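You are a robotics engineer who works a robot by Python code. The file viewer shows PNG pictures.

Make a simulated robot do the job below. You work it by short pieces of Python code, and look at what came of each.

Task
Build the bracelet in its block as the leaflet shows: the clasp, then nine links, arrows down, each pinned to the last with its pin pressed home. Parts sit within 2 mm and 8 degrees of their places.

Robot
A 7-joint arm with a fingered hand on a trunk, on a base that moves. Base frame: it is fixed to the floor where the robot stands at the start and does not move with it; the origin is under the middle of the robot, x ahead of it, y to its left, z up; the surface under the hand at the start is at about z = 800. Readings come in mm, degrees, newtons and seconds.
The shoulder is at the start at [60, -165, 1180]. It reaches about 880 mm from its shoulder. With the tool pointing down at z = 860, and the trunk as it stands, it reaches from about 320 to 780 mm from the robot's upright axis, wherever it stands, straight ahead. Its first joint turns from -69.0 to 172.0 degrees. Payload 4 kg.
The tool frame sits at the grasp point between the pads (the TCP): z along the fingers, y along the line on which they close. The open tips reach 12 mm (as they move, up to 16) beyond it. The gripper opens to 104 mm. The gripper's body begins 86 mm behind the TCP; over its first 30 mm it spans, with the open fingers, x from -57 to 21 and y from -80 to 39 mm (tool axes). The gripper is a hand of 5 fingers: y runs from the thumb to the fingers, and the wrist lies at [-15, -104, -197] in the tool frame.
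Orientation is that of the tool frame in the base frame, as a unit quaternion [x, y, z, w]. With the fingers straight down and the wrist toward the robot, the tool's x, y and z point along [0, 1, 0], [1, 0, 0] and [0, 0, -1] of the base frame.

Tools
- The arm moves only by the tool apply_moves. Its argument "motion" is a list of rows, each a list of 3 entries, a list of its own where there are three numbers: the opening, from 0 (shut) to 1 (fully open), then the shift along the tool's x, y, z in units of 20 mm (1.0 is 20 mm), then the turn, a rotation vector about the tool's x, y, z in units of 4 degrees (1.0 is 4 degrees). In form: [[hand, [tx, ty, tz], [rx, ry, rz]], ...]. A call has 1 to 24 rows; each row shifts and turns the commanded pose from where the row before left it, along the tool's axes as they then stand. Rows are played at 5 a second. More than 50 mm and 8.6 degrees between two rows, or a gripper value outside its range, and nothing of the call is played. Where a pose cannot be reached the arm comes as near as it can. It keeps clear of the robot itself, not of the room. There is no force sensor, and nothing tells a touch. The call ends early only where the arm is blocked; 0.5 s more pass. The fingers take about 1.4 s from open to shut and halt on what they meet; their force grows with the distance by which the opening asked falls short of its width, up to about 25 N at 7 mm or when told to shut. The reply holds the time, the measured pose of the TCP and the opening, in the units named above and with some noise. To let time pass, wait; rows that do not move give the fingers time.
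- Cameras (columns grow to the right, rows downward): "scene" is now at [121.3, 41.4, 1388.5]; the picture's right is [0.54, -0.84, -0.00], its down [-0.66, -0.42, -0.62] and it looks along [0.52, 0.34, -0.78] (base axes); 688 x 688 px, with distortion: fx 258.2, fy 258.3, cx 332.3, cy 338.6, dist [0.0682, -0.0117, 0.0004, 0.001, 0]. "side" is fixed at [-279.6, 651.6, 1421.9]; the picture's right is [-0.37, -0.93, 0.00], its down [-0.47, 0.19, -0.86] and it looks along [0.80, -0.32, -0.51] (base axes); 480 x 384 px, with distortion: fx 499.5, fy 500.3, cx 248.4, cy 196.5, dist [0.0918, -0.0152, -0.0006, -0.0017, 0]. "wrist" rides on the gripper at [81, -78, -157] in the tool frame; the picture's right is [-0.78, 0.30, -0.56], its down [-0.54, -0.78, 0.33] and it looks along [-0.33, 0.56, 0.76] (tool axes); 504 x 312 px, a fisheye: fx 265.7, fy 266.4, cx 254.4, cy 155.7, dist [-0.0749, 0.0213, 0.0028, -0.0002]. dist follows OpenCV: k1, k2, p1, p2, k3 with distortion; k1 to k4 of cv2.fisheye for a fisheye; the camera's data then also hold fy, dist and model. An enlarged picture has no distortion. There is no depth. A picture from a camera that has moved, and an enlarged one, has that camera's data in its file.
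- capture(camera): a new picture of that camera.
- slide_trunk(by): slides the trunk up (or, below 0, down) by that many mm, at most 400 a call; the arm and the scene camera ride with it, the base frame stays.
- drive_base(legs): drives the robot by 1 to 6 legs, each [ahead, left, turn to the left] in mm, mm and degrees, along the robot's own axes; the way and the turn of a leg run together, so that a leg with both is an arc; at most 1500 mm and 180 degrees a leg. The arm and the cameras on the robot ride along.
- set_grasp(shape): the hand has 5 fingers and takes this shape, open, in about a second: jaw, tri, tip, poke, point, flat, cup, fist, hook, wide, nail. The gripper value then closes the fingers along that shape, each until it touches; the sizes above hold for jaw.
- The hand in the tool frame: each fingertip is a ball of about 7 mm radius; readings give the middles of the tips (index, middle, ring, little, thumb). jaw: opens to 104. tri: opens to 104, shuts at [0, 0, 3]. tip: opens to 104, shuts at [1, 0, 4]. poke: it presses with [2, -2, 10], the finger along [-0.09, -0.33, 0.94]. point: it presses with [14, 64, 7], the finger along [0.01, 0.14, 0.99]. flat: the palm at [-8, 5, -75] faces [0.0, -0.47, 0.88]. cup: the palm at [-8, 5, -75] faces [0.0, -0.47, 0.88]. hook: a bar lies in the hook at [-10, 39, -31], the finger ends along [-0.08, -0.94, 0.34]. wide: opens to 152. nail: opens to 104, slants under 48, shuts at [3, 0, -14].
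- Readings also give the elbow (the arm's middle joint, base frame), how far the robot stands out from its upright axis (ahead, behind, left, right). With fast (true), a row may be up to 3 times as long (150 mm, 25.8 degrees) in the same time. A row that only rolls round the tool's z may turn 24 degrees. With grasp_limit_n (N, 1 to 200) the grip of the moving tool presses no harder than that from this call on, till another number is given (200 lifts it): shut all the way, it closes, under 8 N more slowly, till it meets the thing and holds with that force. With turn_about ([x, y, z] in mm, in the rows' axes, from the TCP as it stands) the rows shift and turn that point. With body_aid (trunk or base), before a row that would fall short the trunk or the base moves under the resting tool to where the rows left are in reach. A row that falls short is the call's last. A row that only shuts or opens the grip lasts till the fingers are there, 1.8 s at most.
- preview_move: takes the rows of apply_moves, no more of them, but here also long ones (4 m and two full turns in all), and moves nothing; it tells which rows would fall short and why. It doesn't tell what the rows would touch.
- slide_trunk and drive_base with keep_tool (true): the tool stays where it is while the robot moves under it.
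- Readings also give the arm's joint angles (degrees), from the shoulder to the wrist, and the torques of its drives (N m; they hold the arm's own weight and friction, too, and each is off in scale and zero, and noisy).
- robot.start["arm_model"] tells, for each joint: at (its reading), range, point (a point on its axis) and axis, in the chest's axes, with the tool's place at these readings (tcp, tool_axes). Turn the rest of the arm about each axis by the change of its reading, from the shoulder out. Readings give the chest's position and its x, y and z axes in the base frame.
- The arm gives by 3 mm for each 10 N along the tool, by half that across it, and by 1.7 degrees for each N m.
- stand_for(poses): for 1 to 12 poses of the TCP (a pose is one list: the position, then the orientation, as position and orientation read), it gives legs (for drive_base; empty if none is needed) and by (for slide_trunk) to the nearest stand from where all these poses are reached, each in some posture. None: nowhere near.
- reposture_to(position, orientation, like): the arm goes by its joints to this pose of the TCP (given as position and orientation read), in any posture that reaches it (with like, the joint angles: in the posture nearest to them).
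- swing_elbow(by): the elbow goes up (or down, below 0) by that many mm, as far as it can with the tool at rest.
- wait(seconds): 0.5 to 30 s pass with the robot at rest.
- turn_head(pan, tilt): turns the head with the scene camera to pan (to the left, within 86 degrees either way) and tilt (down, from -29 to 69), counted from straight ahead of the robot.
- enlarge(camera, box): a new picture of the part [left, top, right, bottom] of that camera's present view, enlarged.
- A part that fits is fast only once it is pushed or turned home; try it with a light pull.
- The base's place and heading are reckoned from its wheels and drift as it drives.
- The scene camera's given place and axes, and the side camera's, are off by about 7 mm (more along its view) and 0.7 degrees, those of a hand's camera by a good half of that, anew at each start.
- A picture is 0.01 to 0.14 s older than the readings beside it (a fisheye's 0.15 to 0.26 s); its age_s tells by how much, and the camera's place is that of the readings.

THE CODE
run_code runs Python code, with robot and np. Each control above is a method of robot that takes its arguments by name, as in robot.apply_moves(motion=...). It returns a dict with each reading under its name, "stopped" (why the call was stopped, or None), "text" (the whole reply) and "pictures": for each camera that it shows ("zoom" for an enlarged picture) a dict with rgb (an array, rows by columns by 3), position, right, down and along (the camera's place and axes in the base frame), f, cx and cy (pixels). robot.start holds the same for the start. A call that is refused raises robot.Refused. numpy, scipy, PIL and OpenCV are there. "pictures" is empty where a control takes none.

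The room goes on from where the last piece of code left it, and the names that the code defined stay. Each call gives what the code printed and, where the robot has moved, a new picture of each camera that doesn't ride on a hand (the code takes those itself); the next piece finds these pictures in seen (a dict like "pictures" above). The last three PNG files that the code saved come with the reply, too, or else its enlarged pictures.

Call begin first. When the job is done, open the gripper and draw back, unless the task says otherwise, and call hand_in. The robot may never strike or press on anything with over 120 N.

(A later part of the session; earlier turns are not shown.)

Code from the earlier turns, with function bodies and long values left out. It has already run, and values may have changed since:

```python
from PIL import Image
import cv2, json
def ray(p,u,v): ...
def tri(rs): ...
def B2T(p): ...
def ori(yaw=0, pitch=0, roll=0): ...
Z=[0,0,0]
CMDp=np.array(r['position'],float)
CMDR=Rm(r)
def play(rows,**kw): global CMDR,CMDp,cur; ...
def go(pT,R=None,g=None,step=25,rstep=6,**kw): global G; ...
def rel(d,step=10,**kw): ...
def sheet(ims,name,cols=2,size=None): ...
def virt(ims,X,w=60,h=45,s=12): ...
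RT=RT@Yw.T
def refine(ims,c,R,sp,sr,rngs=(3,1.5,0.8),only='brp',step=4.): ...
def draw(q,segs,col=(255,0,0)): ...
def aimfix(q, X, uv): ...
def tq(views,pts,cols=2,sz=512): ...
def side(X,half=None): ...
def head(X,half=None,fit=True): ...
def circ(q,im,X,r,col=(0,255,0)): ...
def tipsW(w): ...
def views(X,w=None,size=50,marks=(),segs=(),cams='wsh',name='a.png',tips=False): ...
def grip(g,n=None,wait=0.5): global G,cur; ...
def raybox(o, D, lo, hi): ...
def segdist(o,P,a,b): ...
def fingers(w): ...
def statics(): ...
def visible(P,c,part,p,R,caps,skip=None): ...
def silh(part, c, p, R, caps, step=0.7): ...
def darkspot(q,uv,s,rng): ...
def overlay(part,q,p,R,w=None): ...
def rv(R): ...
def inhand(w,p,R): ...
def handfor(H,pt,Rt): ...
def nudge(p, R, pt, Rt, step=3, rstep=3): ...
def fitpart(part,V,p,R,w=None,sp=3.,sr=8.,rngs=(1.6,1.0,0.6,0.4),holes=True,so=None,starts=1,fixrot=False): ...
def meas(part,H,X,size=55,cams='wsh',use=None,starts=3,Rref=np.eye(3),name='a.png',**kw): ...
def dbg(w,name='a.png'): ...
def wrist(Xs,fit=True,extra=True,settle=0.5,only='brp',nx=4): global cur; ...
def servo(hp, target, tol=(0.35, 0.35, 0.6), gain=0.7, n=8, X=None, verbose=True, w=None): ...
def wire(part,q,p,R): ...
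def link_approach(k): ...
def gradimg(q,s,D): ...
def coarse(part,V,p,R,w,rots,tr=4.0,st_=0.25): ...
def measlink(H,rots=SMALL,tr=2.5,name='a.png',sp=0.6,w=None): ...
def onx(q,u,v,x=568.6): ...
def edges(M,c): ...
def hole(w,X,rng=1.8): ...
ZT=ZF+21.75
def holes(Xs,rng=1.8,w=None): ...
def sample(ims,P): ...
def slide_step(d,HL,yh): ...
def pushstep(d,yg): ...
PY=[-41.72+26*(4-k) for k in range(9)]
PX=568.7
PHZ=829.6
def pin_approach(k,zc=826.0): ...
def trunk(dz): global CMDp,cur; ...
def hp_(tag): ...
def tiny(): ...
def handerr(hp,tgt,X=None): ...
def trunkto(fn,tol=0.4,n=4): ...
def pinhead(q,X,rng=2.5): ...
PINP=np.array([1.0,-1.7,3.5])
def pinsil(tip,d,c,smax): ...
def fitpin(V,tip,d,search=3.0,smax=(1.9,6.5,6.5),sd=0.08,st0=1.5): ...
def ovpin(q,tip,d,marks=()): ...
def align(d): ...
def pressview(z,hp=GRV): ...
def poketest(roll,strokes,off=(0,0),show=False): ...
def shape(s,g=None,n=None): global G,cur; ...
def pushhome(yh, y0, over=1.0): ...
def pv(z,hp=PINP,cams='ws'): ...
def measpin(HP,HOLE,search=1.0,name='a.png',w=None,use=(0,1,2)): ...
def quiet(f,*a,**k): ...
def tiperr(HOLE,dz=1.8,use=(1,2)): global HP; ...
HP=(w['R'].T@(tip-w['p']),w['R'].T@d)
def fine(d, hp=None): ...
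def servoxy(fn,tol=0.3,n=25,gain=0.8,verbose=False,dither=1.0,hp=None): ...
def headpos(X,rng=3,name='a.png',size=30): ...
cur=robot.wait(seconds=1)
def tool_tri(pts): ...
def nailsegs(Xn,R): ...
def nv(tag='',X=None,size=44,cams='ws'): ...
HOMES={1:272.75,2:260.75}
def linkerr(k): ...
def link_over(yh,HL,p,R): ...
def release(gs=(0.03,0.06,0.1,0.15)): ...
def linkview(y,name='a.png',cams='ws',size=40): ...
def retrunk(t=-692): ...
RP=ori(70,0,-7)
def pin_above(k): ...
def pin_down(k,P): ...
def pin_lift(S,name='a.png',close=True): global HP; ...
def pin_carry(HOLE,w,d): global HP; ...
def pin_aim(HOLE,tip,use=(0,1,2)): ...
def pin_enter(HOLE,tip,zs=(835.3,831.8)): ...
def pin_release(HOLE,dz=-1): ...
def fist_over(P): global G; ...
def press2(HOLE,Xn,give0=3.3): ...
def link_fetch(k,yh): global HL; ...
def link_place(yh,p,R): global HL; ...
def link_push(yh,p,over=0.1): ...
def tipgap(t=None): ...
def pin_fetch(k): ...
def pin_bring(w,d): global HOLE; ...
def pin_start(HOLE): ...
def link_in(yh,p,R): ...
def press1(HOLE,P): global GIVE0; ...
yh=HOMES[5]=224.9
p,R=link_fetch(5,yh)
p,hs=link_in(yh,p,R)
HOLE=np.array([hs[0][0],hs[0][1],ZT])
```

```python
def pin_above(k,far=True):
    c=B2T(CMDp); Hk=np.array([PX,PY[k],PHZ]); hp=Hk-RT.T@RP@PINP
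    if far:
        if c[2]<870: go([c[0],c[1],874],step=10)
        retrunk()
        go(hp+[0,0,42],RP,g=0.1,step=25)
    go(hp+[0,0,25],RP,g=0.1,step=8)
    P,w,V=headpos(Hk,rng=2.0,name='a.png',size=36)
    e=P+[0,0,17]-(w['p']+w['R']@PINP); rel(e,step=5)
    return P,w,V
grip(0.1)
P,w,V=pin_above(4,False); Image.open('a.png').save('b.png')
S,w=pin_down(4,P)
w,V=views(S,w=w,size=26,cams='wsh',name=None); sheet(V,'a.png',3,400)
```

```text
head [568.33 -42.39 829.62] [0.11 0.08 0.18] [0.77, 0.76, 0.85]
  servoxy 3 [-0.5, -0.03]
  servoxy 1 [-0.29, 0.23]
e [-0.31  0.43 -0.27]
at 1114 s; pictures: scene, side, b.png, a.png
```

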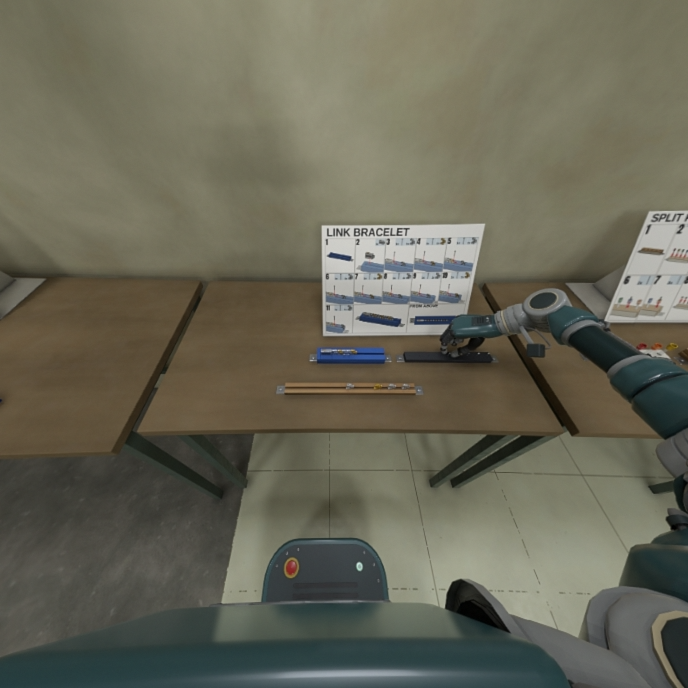

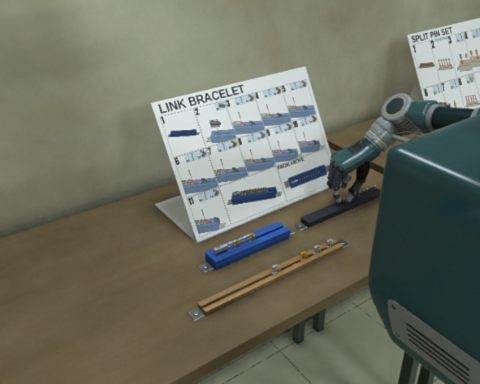

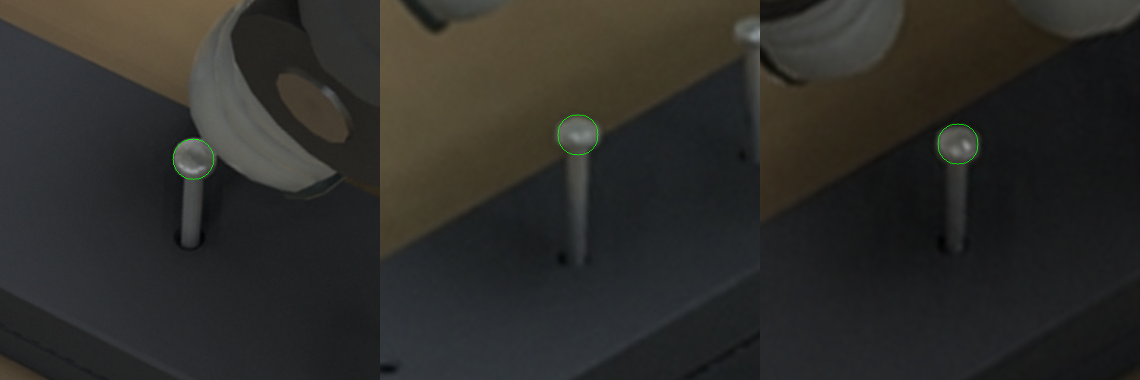

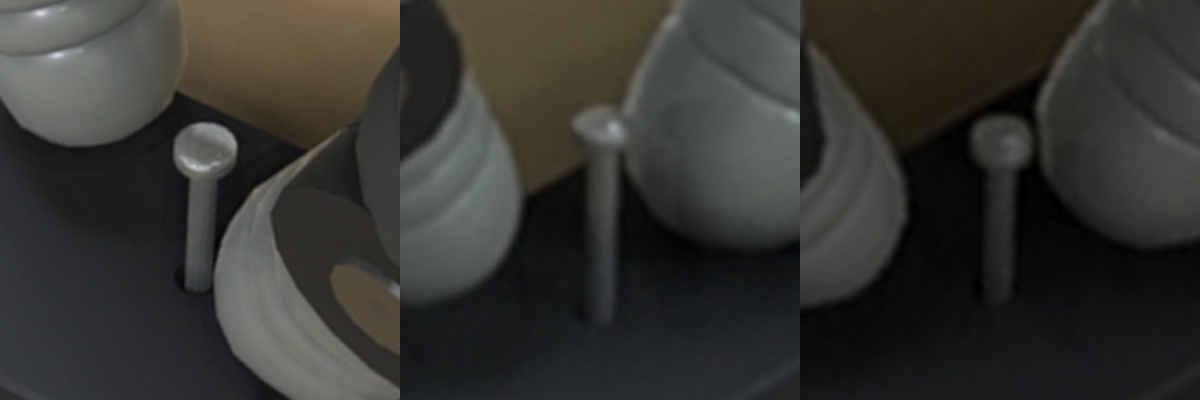

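```python
U=np.array([np.cos(np.radians(70)),np.sin(np.radians(70)),0])
def pin_down(k,P,pre=True):
    piv=np.array([PX-0.15,PY[k],812.3]); S=piv+(P-piv)*(824.4-812.3)/(P[2]-812.3); S=S+U*((piv-S)@U)
    if pre:
        rel([0,0,-8],step=4)
        e,w=servoxy(handerr(PINP,S+[0,0,14],S),0.7,8,hp=PINP)
        trunk(824.6-(w['p']+w['R']@PINP)[2])
    fn=handerr(PINP,S,S); e,w=servoxy(fn,0.35,14,hp=PINP)
    if abs(e[2])>0.55:
        trunk(e[2]); e,w=fn()
    print('e',e); return S,w
def pin_take(S):
    grip(0,2,0); print('gap',tipgap())
    w,V2=views(S,size=26,cams='wsh',name=None); print('gap',tipgap(),w['tips'][[0,4]].ravel())
    if tipgap()<12.8: sheet(V2,'a.png',3,400); raise RuntimeError('pin not between')
    w,V,tip,d=pin_lift(S,close=False,name=None)
    sheet(V2+[ovpin(q,tip,d) for q in V],'a.png',3,380); return w,V,tip,d
def pin_fetch(k):
    P,w,V=pin_above(k)
    if np.abs(P-[PX,PY[k],PHZ]).max()>1.5: raise RuntimeError('head?')
    S,w=pin_down(k,P); return pin_take(S)
S,w=pin_down(4,P,False); w,V,tip,d=pin_take(S)
```

```text
servoxy 5 [-0.13, -0.09]
e [-0.24 -0.14 -0.03]
gap 13.322912594474229
gap 13.322912594474229 [ 1.7  4.8  5.4  0.2 -8.2  2.9]
pred [568.5  -41.86 824.51] tip [568.7  -41.16 827.76] [-3.54 -0.78] [7.8, 7.4, 8.4] HP (array([ 1.27, -2.82, 15.54]), array([ 0.05,  0.1 , -0.99])) [ 2.5  3.3  4.1  0.  -5.8  3.1]
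at 1124 s; pictures: scene, side, a.png
```

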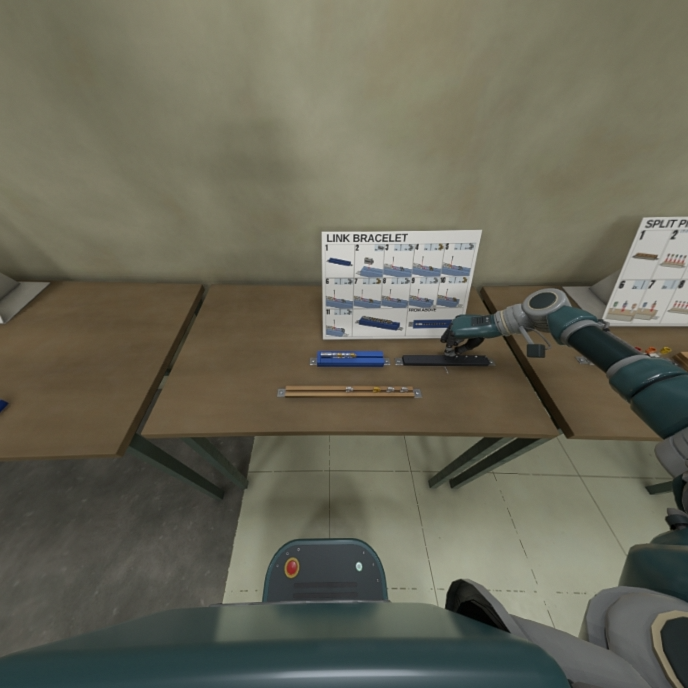

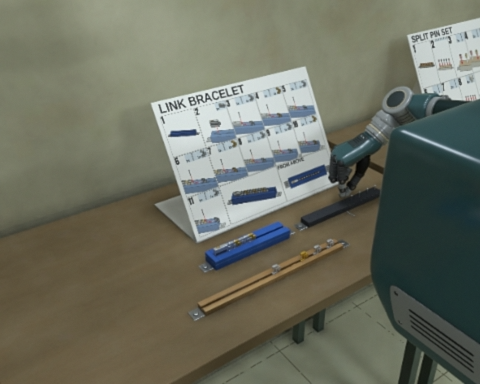

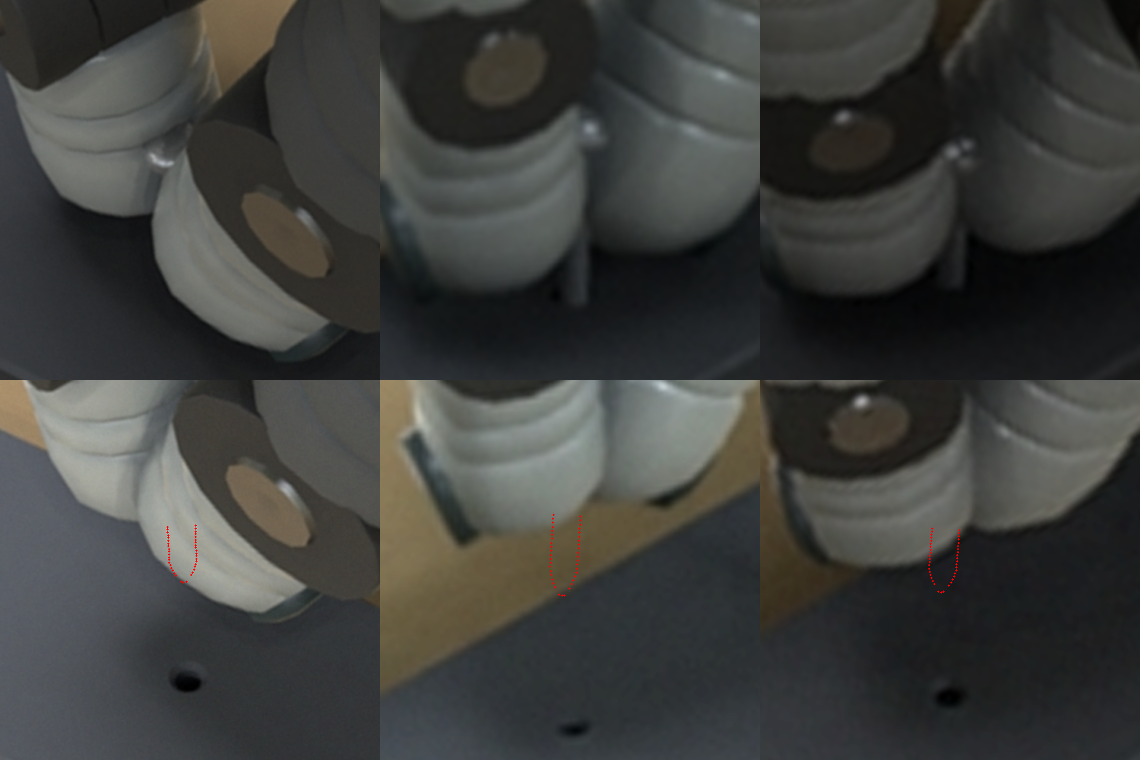

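```python
rel([0,0,40],step=12); grip(0.1)
w,V=views([535,-20,803],size=90,cams='wsh',name=None); sheet(V,'a.png',3,480)
```

```text
at 1127 s; pictures: scene, side, a.png
```

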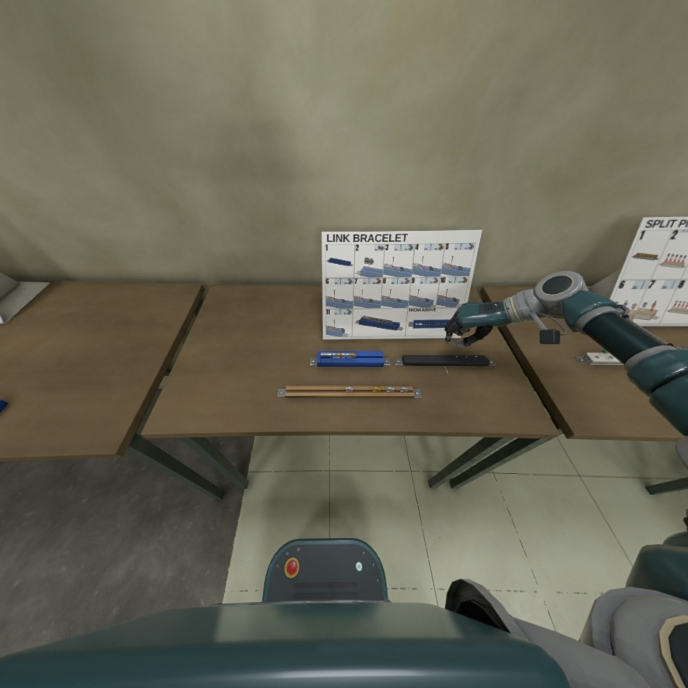

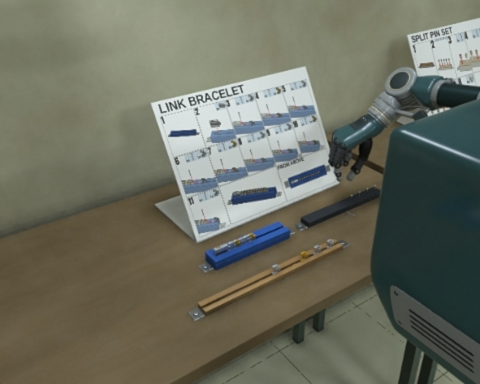

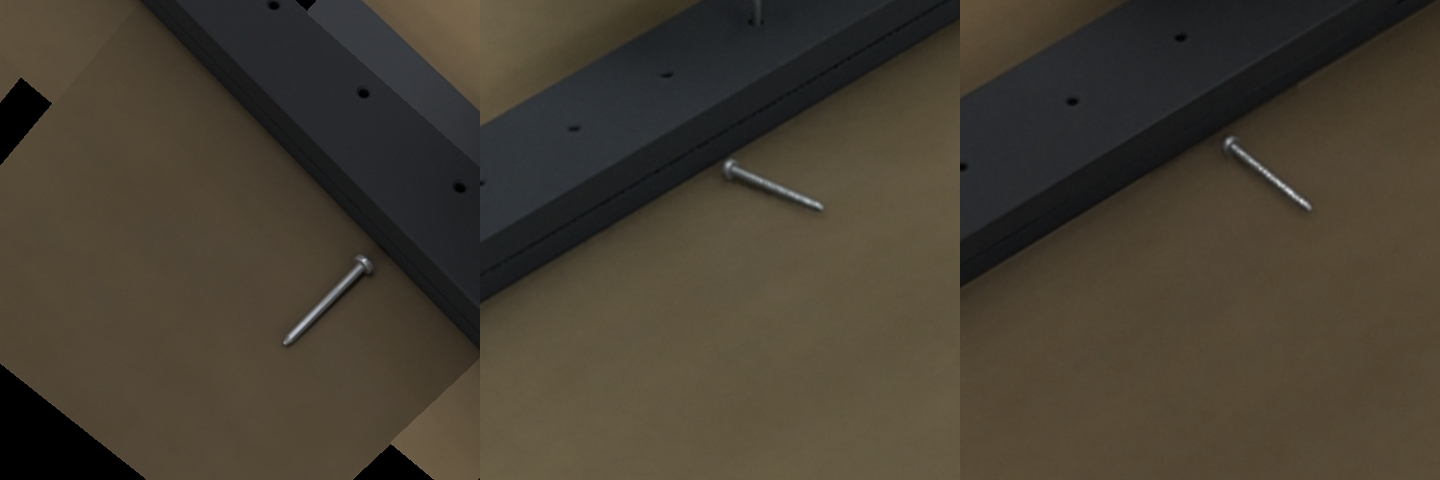

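```python
go([555,40,885],ori(70),step=20)
for g,n in ((0.1,2),(0.04,2),(0.1,2),(0.03,2),(0.1,2),(0.02,2),(0.1,2),(0.01,2),(0.1,2),(0.004,2),(0.1,2),(0,1),(0.1,2),(0,2),(0.1,2),(0,5)):
    grip(g,n,0.7)
    if g!=0.1: print(g,n,cur['grip_width'],cur['fingertips'][0],cur['fingertips'][4],round(tipgap(),1))
shape('tri',0.1); print('tri',cur['fingertips']); grip(0,2,0.7); print('tri0',cur['fingertips'])
X=B2T(cur['position']); w,V1=views(X,size=60,cams='wsh',name=None)
shape('nail',0.1); print('nail',cur['fingertips'],cur['grip_width']); w,V2=views(X+[0,0,10],size=50,cams='wsh',name=None)
grip(0,2,0.7); print('nail0',cur['fingertips']); w,V3=views(X+[0,0,10],size=50,cams='wsh',name=None)
sheet(V1+V2+V3,'a.png',3,440)
```

```text
0.04 2 5.3 [1.1, 8.5, 4.5] [0.5, -10.0, 2.7] 18.6
0.03 2 4.7 [1.2, 6.7, 4.2] [0.7, -9.3, 2.4] 16.1
0.02 2 1.1 [1.1, 8.1, 4.6] [0.3, -8.7, 3.0] 16.9
0.01 2 0.1 [2.3, 4.2, 3.9] [-0.7, -6.9, 3.5] 11.5
0.004 2 0.1 [2.1, 5.2, 4.5] [0.3, -6.7, 3.1] 12.1
0 1 0.1 [0.8, 5.9, 3.8] [-0.2, -6.5, 3.1] 12.5
0 2 0.0 [2.5, 2.9, 3.9] [-0.2, -8.0, 2.8] 11.3
0 5 0.0 [1.6, 2.8, 3.4] [0.0, -7.2, 3.7] 10.1
tri [[9.2, 11.6, 4.2], [-9.0, 11.7, 3.5], [-24.7, -7.2, -54.6], [-35.2, -9.1, -62.2], [1.0, -13.0, 3.2]]
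tri0 [[8.3, 5.1, 4.3], [-8.7, 4.1, 2.8], [-25.5, -6.0, -58.7], [-36.7, -8.0, -65.2], [-0.2, -4.9, 3.6]]
nail [[2.7, 11.7, -14.0], [-8.7, -3.8, -47.3], [-24.8, -6.5, -56.0], [-37.1, -7.5, -61.4], [2.9, -14.5, -15.1]] 11.0
nail0 [[4.2, 4.2, -14.4], [-9.3, -4.3, -50.9], [-25.6, -6.0, -59.2], [-36.1, -6.4, -65.1], [2.1, -8.7, -14.6]]
at 1171 s; pictures: scene, side, a.png
```

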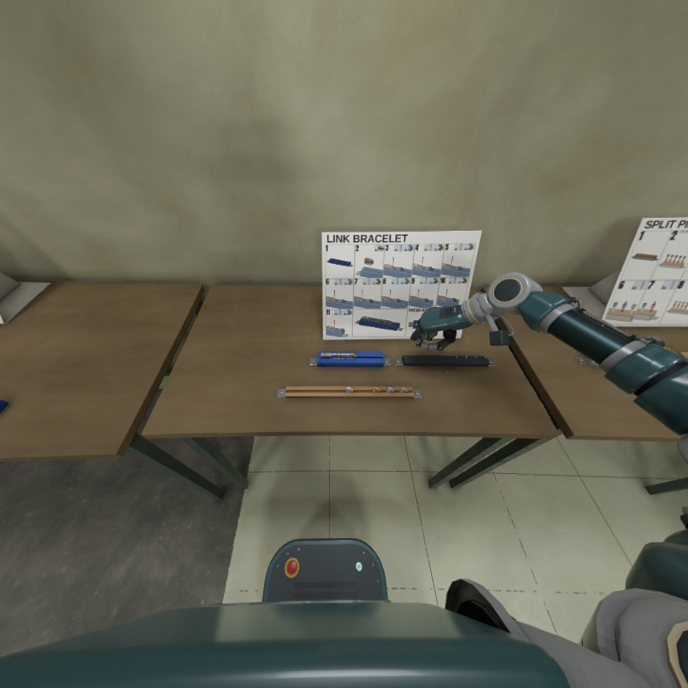

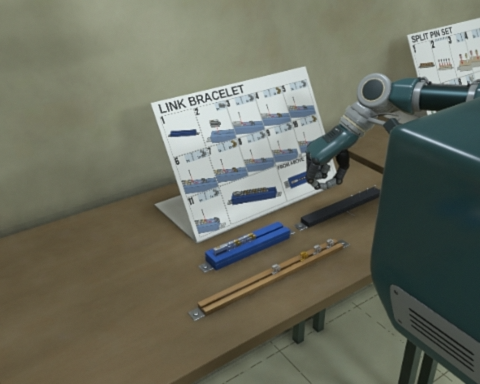

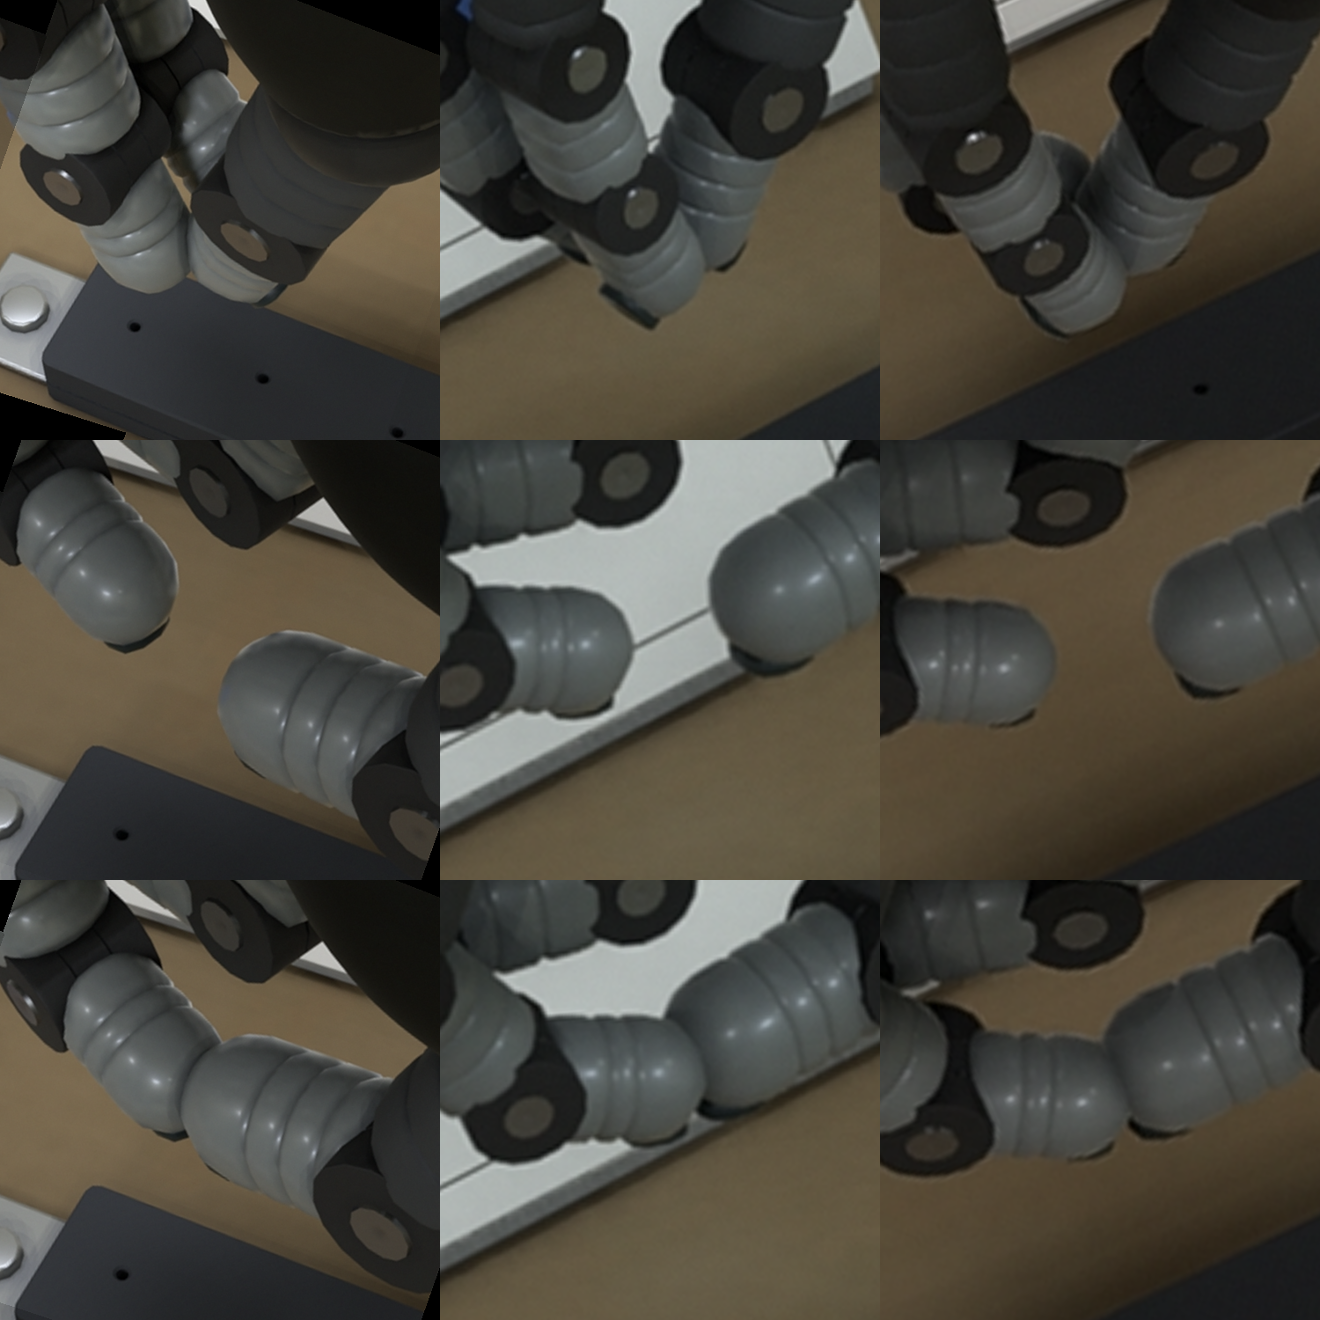

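```python
shape('tip',0.1)
go([545,60,885],ori(60),step=20)
fr=[]
for g in (0.03,0.02,0.017,0.014,0.012,0.03,0.02,0.017,0.014,0.012):
    grip(0.1,2,0); grip(g,2,0.7)
    X=B2T(cur['position'])+RT.T@CMDR@PINP
    q=virt([side(X)],X,24,24,12); im=q['rgb'].copy(); cv2.putText(im,str(g),(5,20),0,0.6,(255,0,0),2); fr.append(im)
    print(g,cur['grip_width'],cur['fingertips'][0],cur['fingertips'][4],round(tipgap(),1))
sheet(fr,'a.png',5,288)
```

```text
0.03 5.6 [0.7, 9.1, 3.8] [0.3, -8.1, 2.6] 17.2
0.02 2.8 [0.1, 7.7, 4.1] [0.8, -9.1, 3.1] 16.8
0.017 0.1 [2.2, 5.5, 5.3] [-0.1, -4.3, 3.6] 10.2
0.014 0.2 [1.5, 3.3, 4.3] [0.3, -7.3, 3.4] 10.7
0.012 0.2 [2.6, 4.1, 4.3] [-0.5, -7.8, 2.9] 12.4
0.03 3.5 [0.6, 8.5, 3.9] [-0.2, -10.2, 3.3] 18.7
0.02 4.9 [0.6, 6.9, 3.1] [-0.2, -8.1, 1.0] 15.2
0.017 0.1 [0.9, 5.2, 4.0] [0.0, -6.8, 4.3] 12.0
0.014 0.0 [2.0, 3.4, 4.1] [0.4, -7.6, 2.5] 11.2
0.012 0.0 [1.5, 4.7, 4.8] [-0.3, -5.9, 3.7] 10.8
at 1201 s; pictures: scene, side, a.png
```

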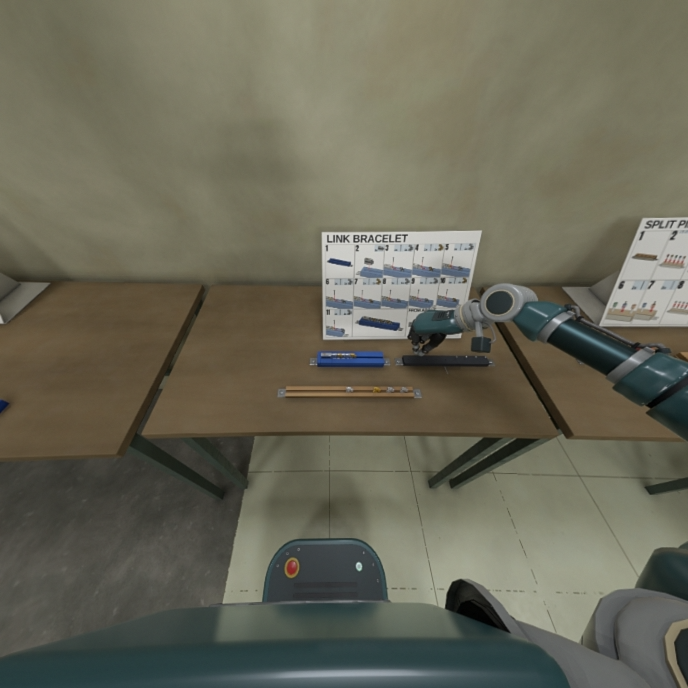

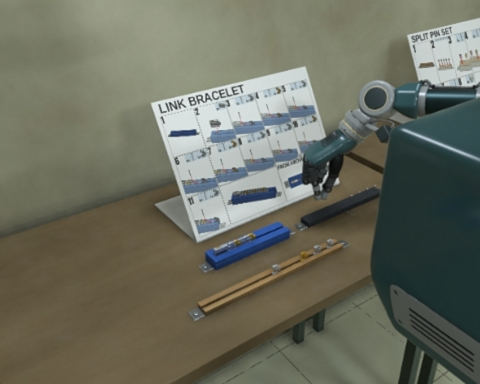

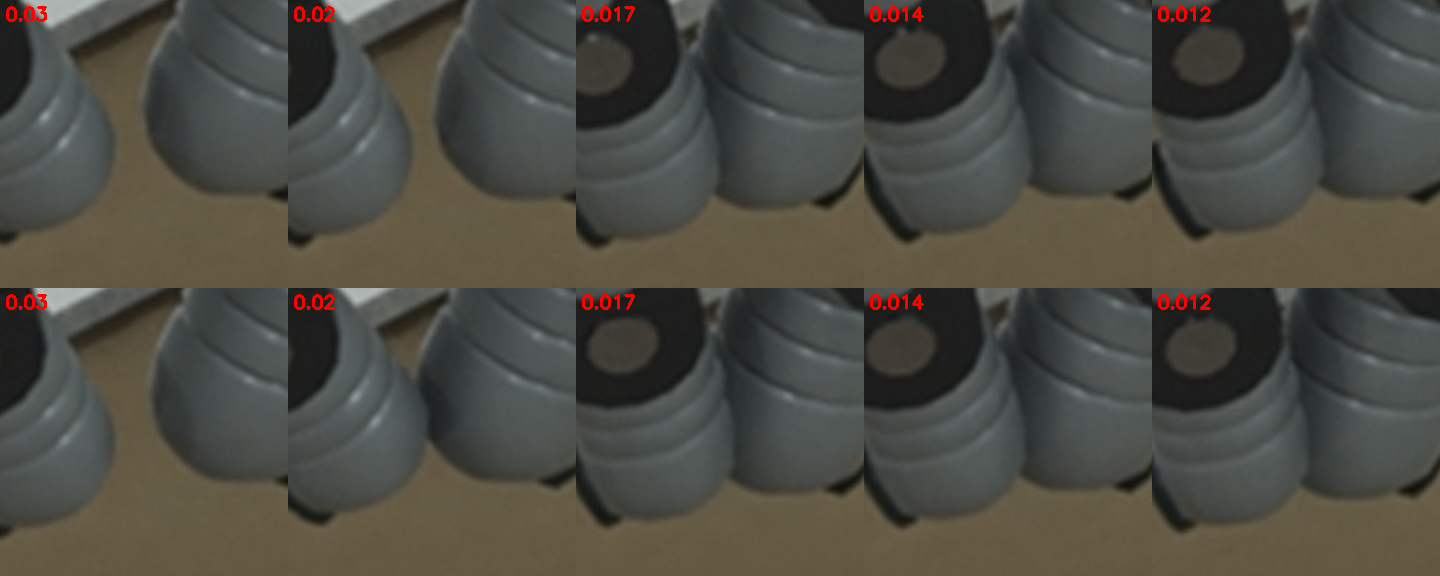

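```python
PINP=np.array([0.8,-1.3,3.5])
grip(0.1,2,0)
P,w,V=pin_above(5); S,w=pin_down(5,P)
grip(0.02,2,0.5); print('gap',tipgap())
def headin(w,V,X,rng=2.0):
    return None
w,V1=views(S+[0,0,2],size=26,cams='wsh',name=None); print(w['tips'][[0,4]].ravel())
trunk(4); w,V2=views(S+[0,0,2],size=26,cams='wsh',name=None); print(w['tips'][[0,4]].ravel())
robot.wait(seconds=4); w,V3=views(S+[0,0,2],size=26,cams='wsh',name=None); print(w['tips'][[0,4]].ravel())
sheet(V1+V2+V3,'a.png',3,400)
```

```text
head [568.39 -67.65 829.8 ] [0.04 0.17 0.15] [0.89, 0.73, 0.85]
  servoxy 7 [0.09, 0.06]
  servoxy 4 [-0.03, -0.25]
e [-0.03 -0.25 -0.13]
gap 17.046993869888027
[ 1.   7.6  3.   0.6 -9.4  1.8]
[ 1.   7.6  3.   0.6 -9.4  1.8]
[ 1.   7.6  3.   0.6 -9.4  1.8]
at 1229 s; pictures: scene, side, a.png
```

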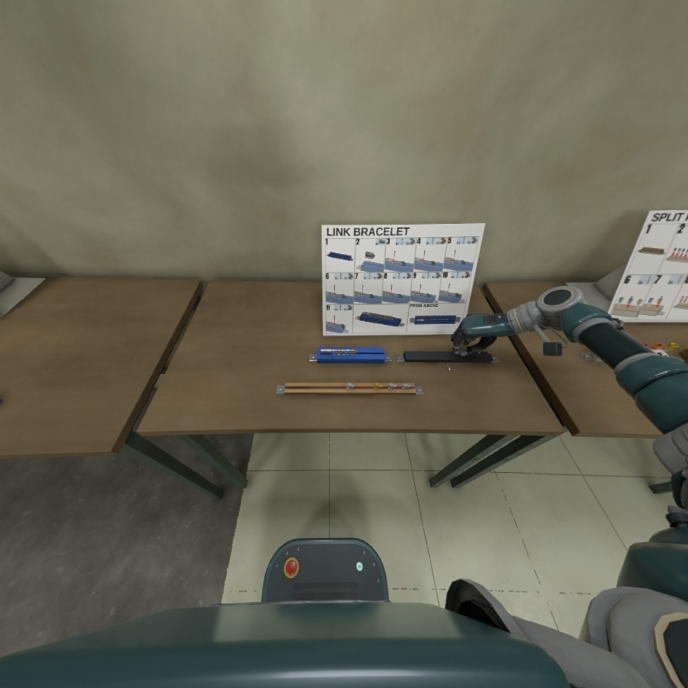

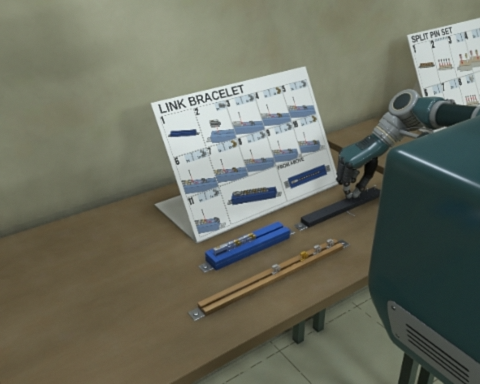

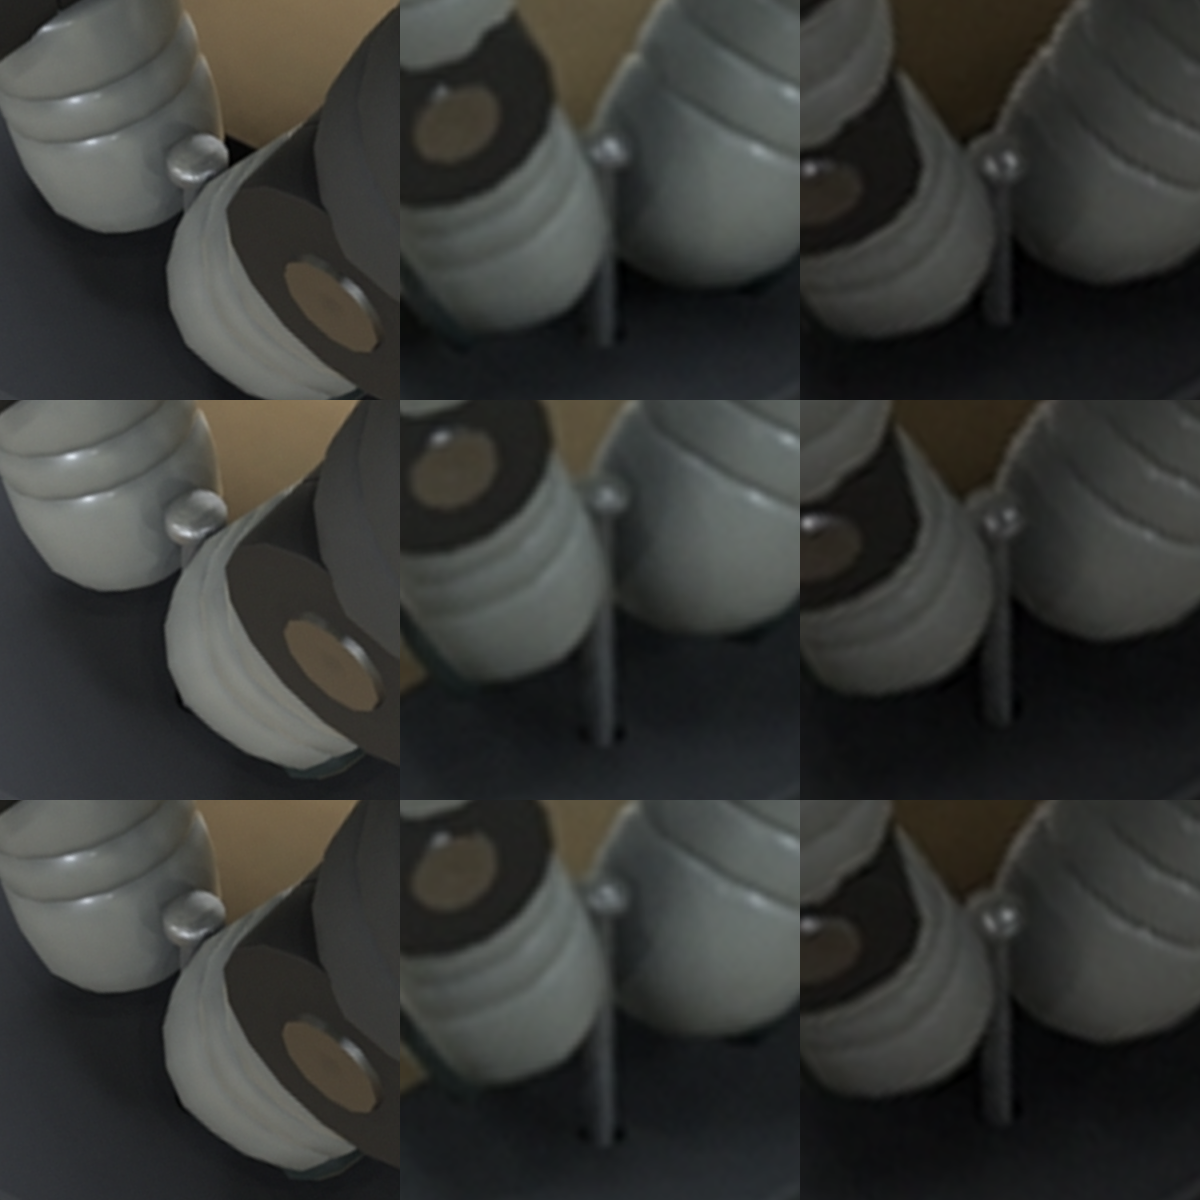

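```python
def pin_out(S,w,z0=809.0,dz=12):
    global HP
    t=np.array([S[0],S[1],z0]); HP=(w['R'].T@(t-w['p']),w['R'].T@np.array([0,0,1.]))
    trunk(dz)
    w=wrist([S+[0,0,6]]); t0_=w['p']+w['R']@HP[0]; d0=w['R']@HP[1]
    w,V=views(t0_+[0,0,6],w=w,size=30,cams='wsh',name=None)
    tip,d,sc=fitpin(V,t0_,d0,search=2.0,st0=1.2,sd=0.06)
    HP=(w['R'].T@(tip-w['p']),w['R'].T@d); print('pred',t0_,'tip',tip,np.degrees(d[:2]),sc,'HP',HP,w['tips'][[0,4]].ravel())
    return w,V,tip,d
w,V,tip,d=pin_out(S,w,813.0); sheet([ovpin(q,tip,d) for q in V],'a.png',3,400)
```

```text
pred [568.56 -67.91 824.62] tip [568.97 -66.61 824.41] [-1.02 -0.13] [9.5, 23.0, 27.7] HP (array([ 1.01, -2.48, 18.05]), array([ 0.02,  0.12, -0.99])) [ 1.   7.6  3.   0.6 -9.4  1.8]
at 1230 s; pictures: scene, side, a.png
```

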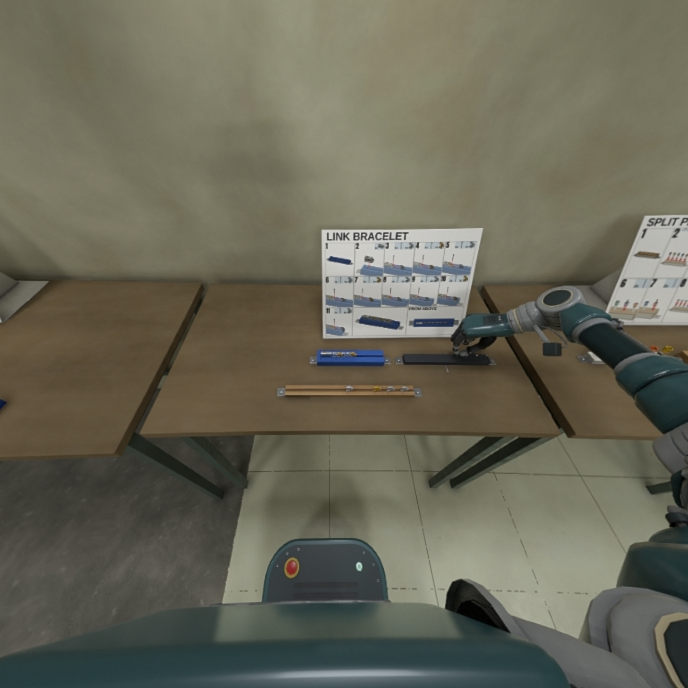

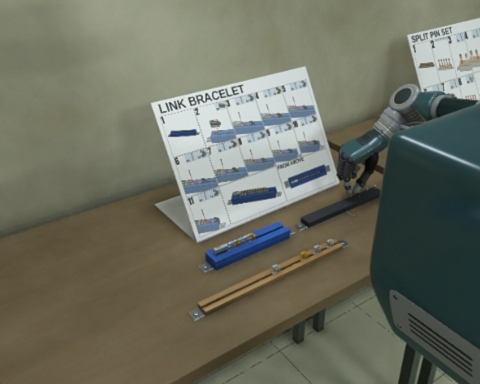

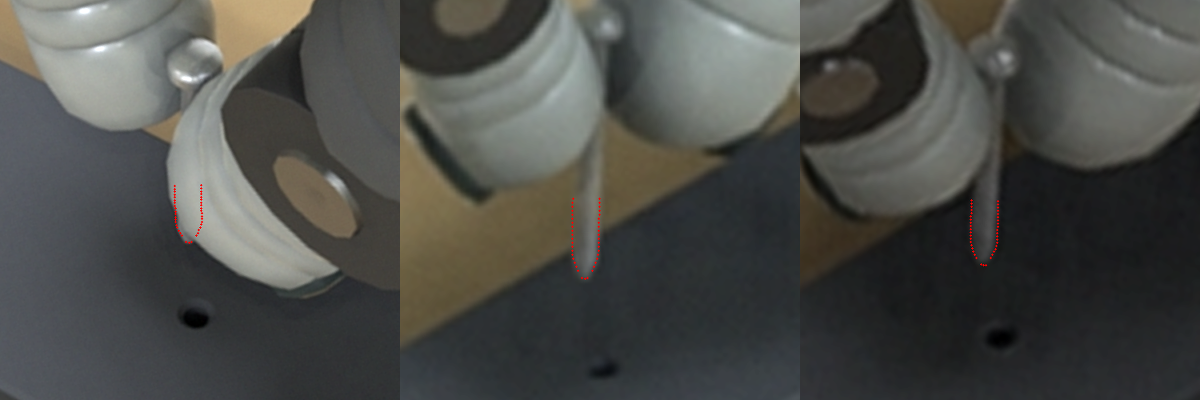

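```python
def pindir(w,tip,d):
    Xh=tip+20.6*d; w,V=views(Xh,w=w,size=20,cams='wsh',name=None)
    hs=[pinhead(q,Xh,2.2) for q in V]; P,e=tri([ray(q,*h[0]) for q,h in zip(V,hs)]); L=np.linalg.norm(P-tip)
    print('head',P,np.round(e,2),[round(float(h[1]),2) for h in hs],'L',round(L,1),'dir',np.degrees((P-tip)[:2]/L))
    ok=max(e)<0.6 and 19.3<L<22
    return (P-tip)/L if ok else d
def pin_carry(HOLE,w,d):
    global HP
    HP=(HP[0],w['R'].T@d)
    rel([0,0,28],step=6)
    dR=align(d) if np.degrees(np.hypot(d[0],d[1]))>1.0 else np.eye(3)
    Rh=dR@RT.T@CMDR
    go(HOLE+[0,0,17]-Rh@HP[0],RT@Rh,step=12); go(HOLE+[0,0,5]-Rh@HP[0],step=4)
    w,V,tip,d,h=measpin(HP,HOLE,search=2.0); HP=(w['R'].T@(tip-w['p']),w['R'].T@d); print(HP,w['tips'][[0,4]].ravel())
    return w,V,tip,d,h
d=pindir(w,tip,d)
w,V,tip,d,h=pin_bring(w,d); d=pindir(w,tip,d)
```

```text
head [570.51 -67.26 844.14] [0.54 1.16 1.05] [0.38, 0.38, 0.27] L 19.8 dir [ 4.46 -1.87]
pred [566.06 222.96 842.83] fit [566.13 222.98 842.61] [ 0.12 -1.29] [10.8, 23.5, 26.2] hole [568.72 224.84 837.35] cam 214 0.27
(array([ 0.96, -2.47, 18.27]), array([ 0.02,  0.09, -1.  ])) [ 1.   7.6  3.   0.6 -9.4  1.8]
  servoxy 4 [-0.22, -0.15]
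tip [568.98 225.01 839.69] [ 0.73 -3.29] hole [568.92 225.13 837.35] HP [ 1.   -2.51 18.34] [ 1.   7.6  3.   0.6 -9.4  1.8]
head [569.56 224.15 861.  ] [0.11 0.12 0.21] [0.4, 0.19, 0.34] L 21.3 dir [ 1.56 -2.3 ]
at 1243 s; pictures: scene, side, a.png
```

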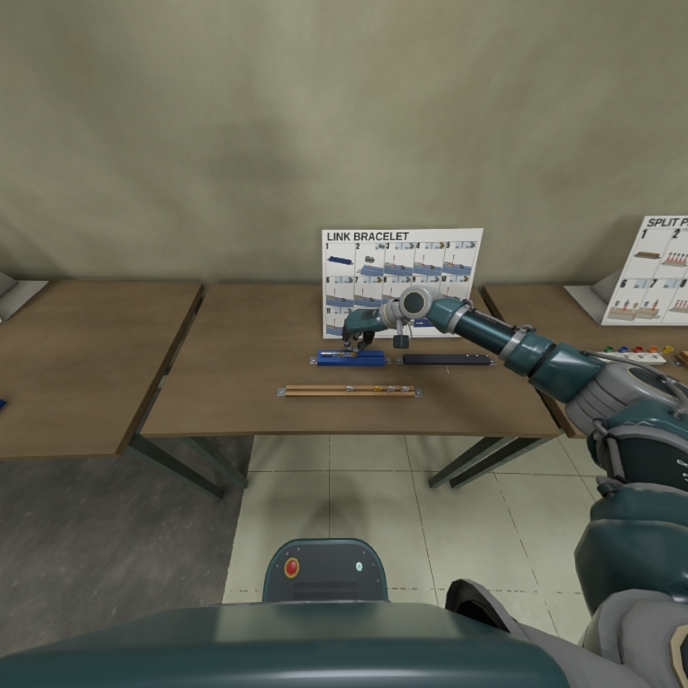

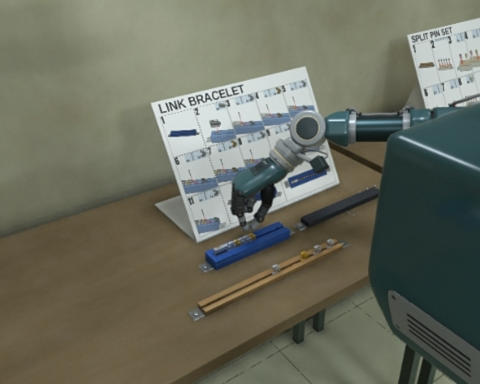

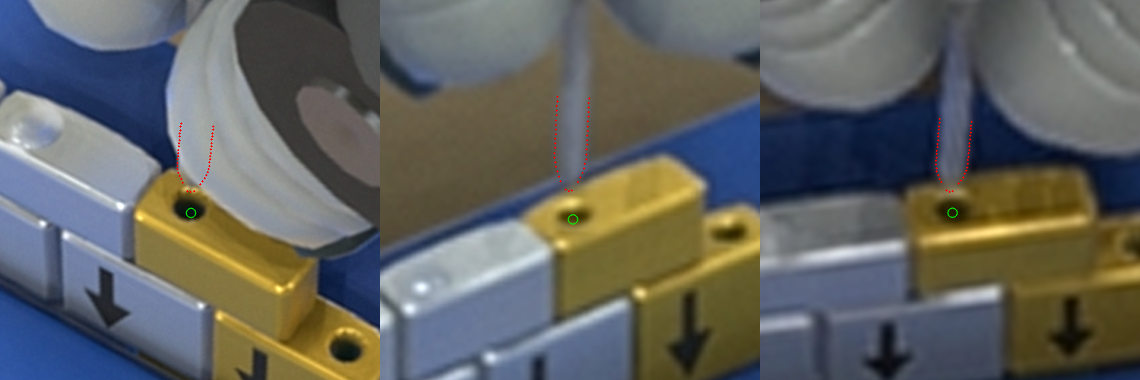

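```python
w,t=pin_enter(HOLE,tip)
```

```text
[569.   224.92 835.6 ] [-3.24 -2.03  0.58] [ 1.   7.6  3.   0.6 -9.4  1.8]
[569.12 225.27 832.08] [-3.11 -1.7   0.85] [ 1.   7.6  3.   0.6 -9.4  1.8]
at 1245 s; pictures: scene, side, a.png
```

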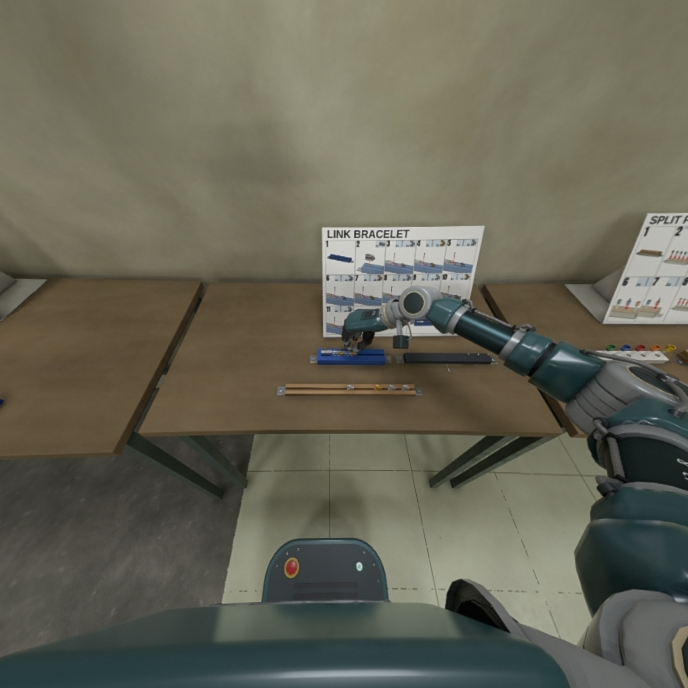

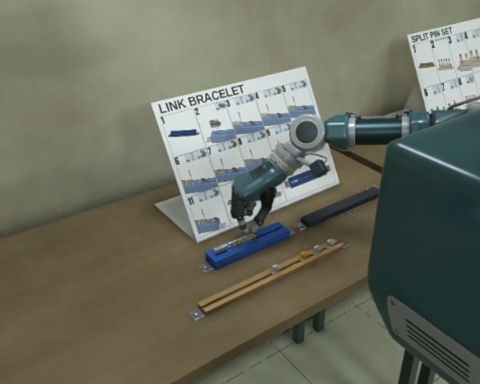

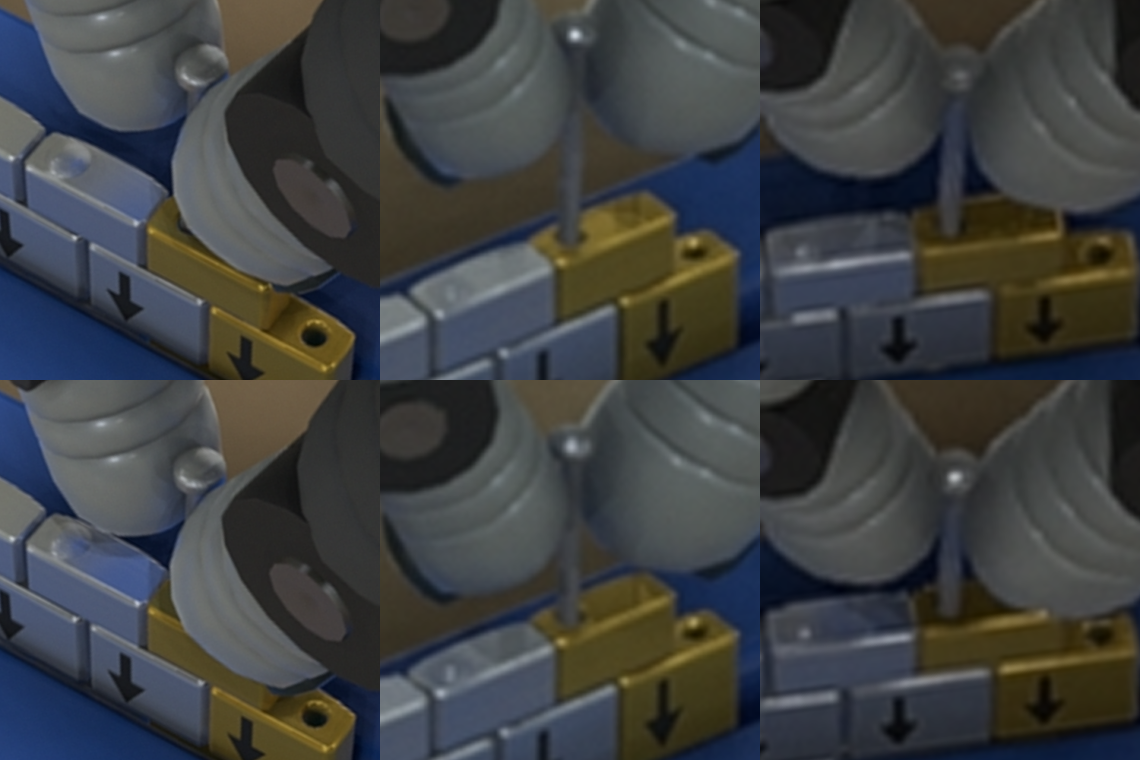

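```python
def pin_release(HOLE,dz=-1):
    if dz: trunk(dz)
    play([[0.06,Z,Z],[0.1,Z,Z]]); grip(0.1); trunk(20)
    return headpos(HOLE+[0,0,15.5],rng=2.5,size=34)
Xn=pin_start(HOLE)
```

```text
head [569.44 224.8  854.06] [0.15 0.14 0.05] [0.43, 0.52, 0.76]
head [568.6  224.93 854.13] [0.58 0.64 1.11] [0.4, 0.31, 0.32]
  servoxy 2 [0.27, 0.17]
give0 -1.1301734226884719
touch nail [568.1  224.09 853.45] h-c [-3.09 -2.05 -0.94] thumb [ 19.8  18.  -20.7] tq [12.83, 3.23, 7.48, 2.35]
shift [-0.54 -1.37]
shift nail [568.   223.38 853.18] h-c [-2.67 -1.39 -1.22] thumb [ 19.8  18.  -20.7] tq [12.72, 4.17, 7.2, 2.18]
5 nail [567.71 223.91 849.18] h-c [-2.87 -0.84 -0.24] thumb [ 18.3  17.7 -19.3] tq [11.69, 3.35, 6.31, 1.72]
at 1263 s; pictures: scene, side, a.png
```

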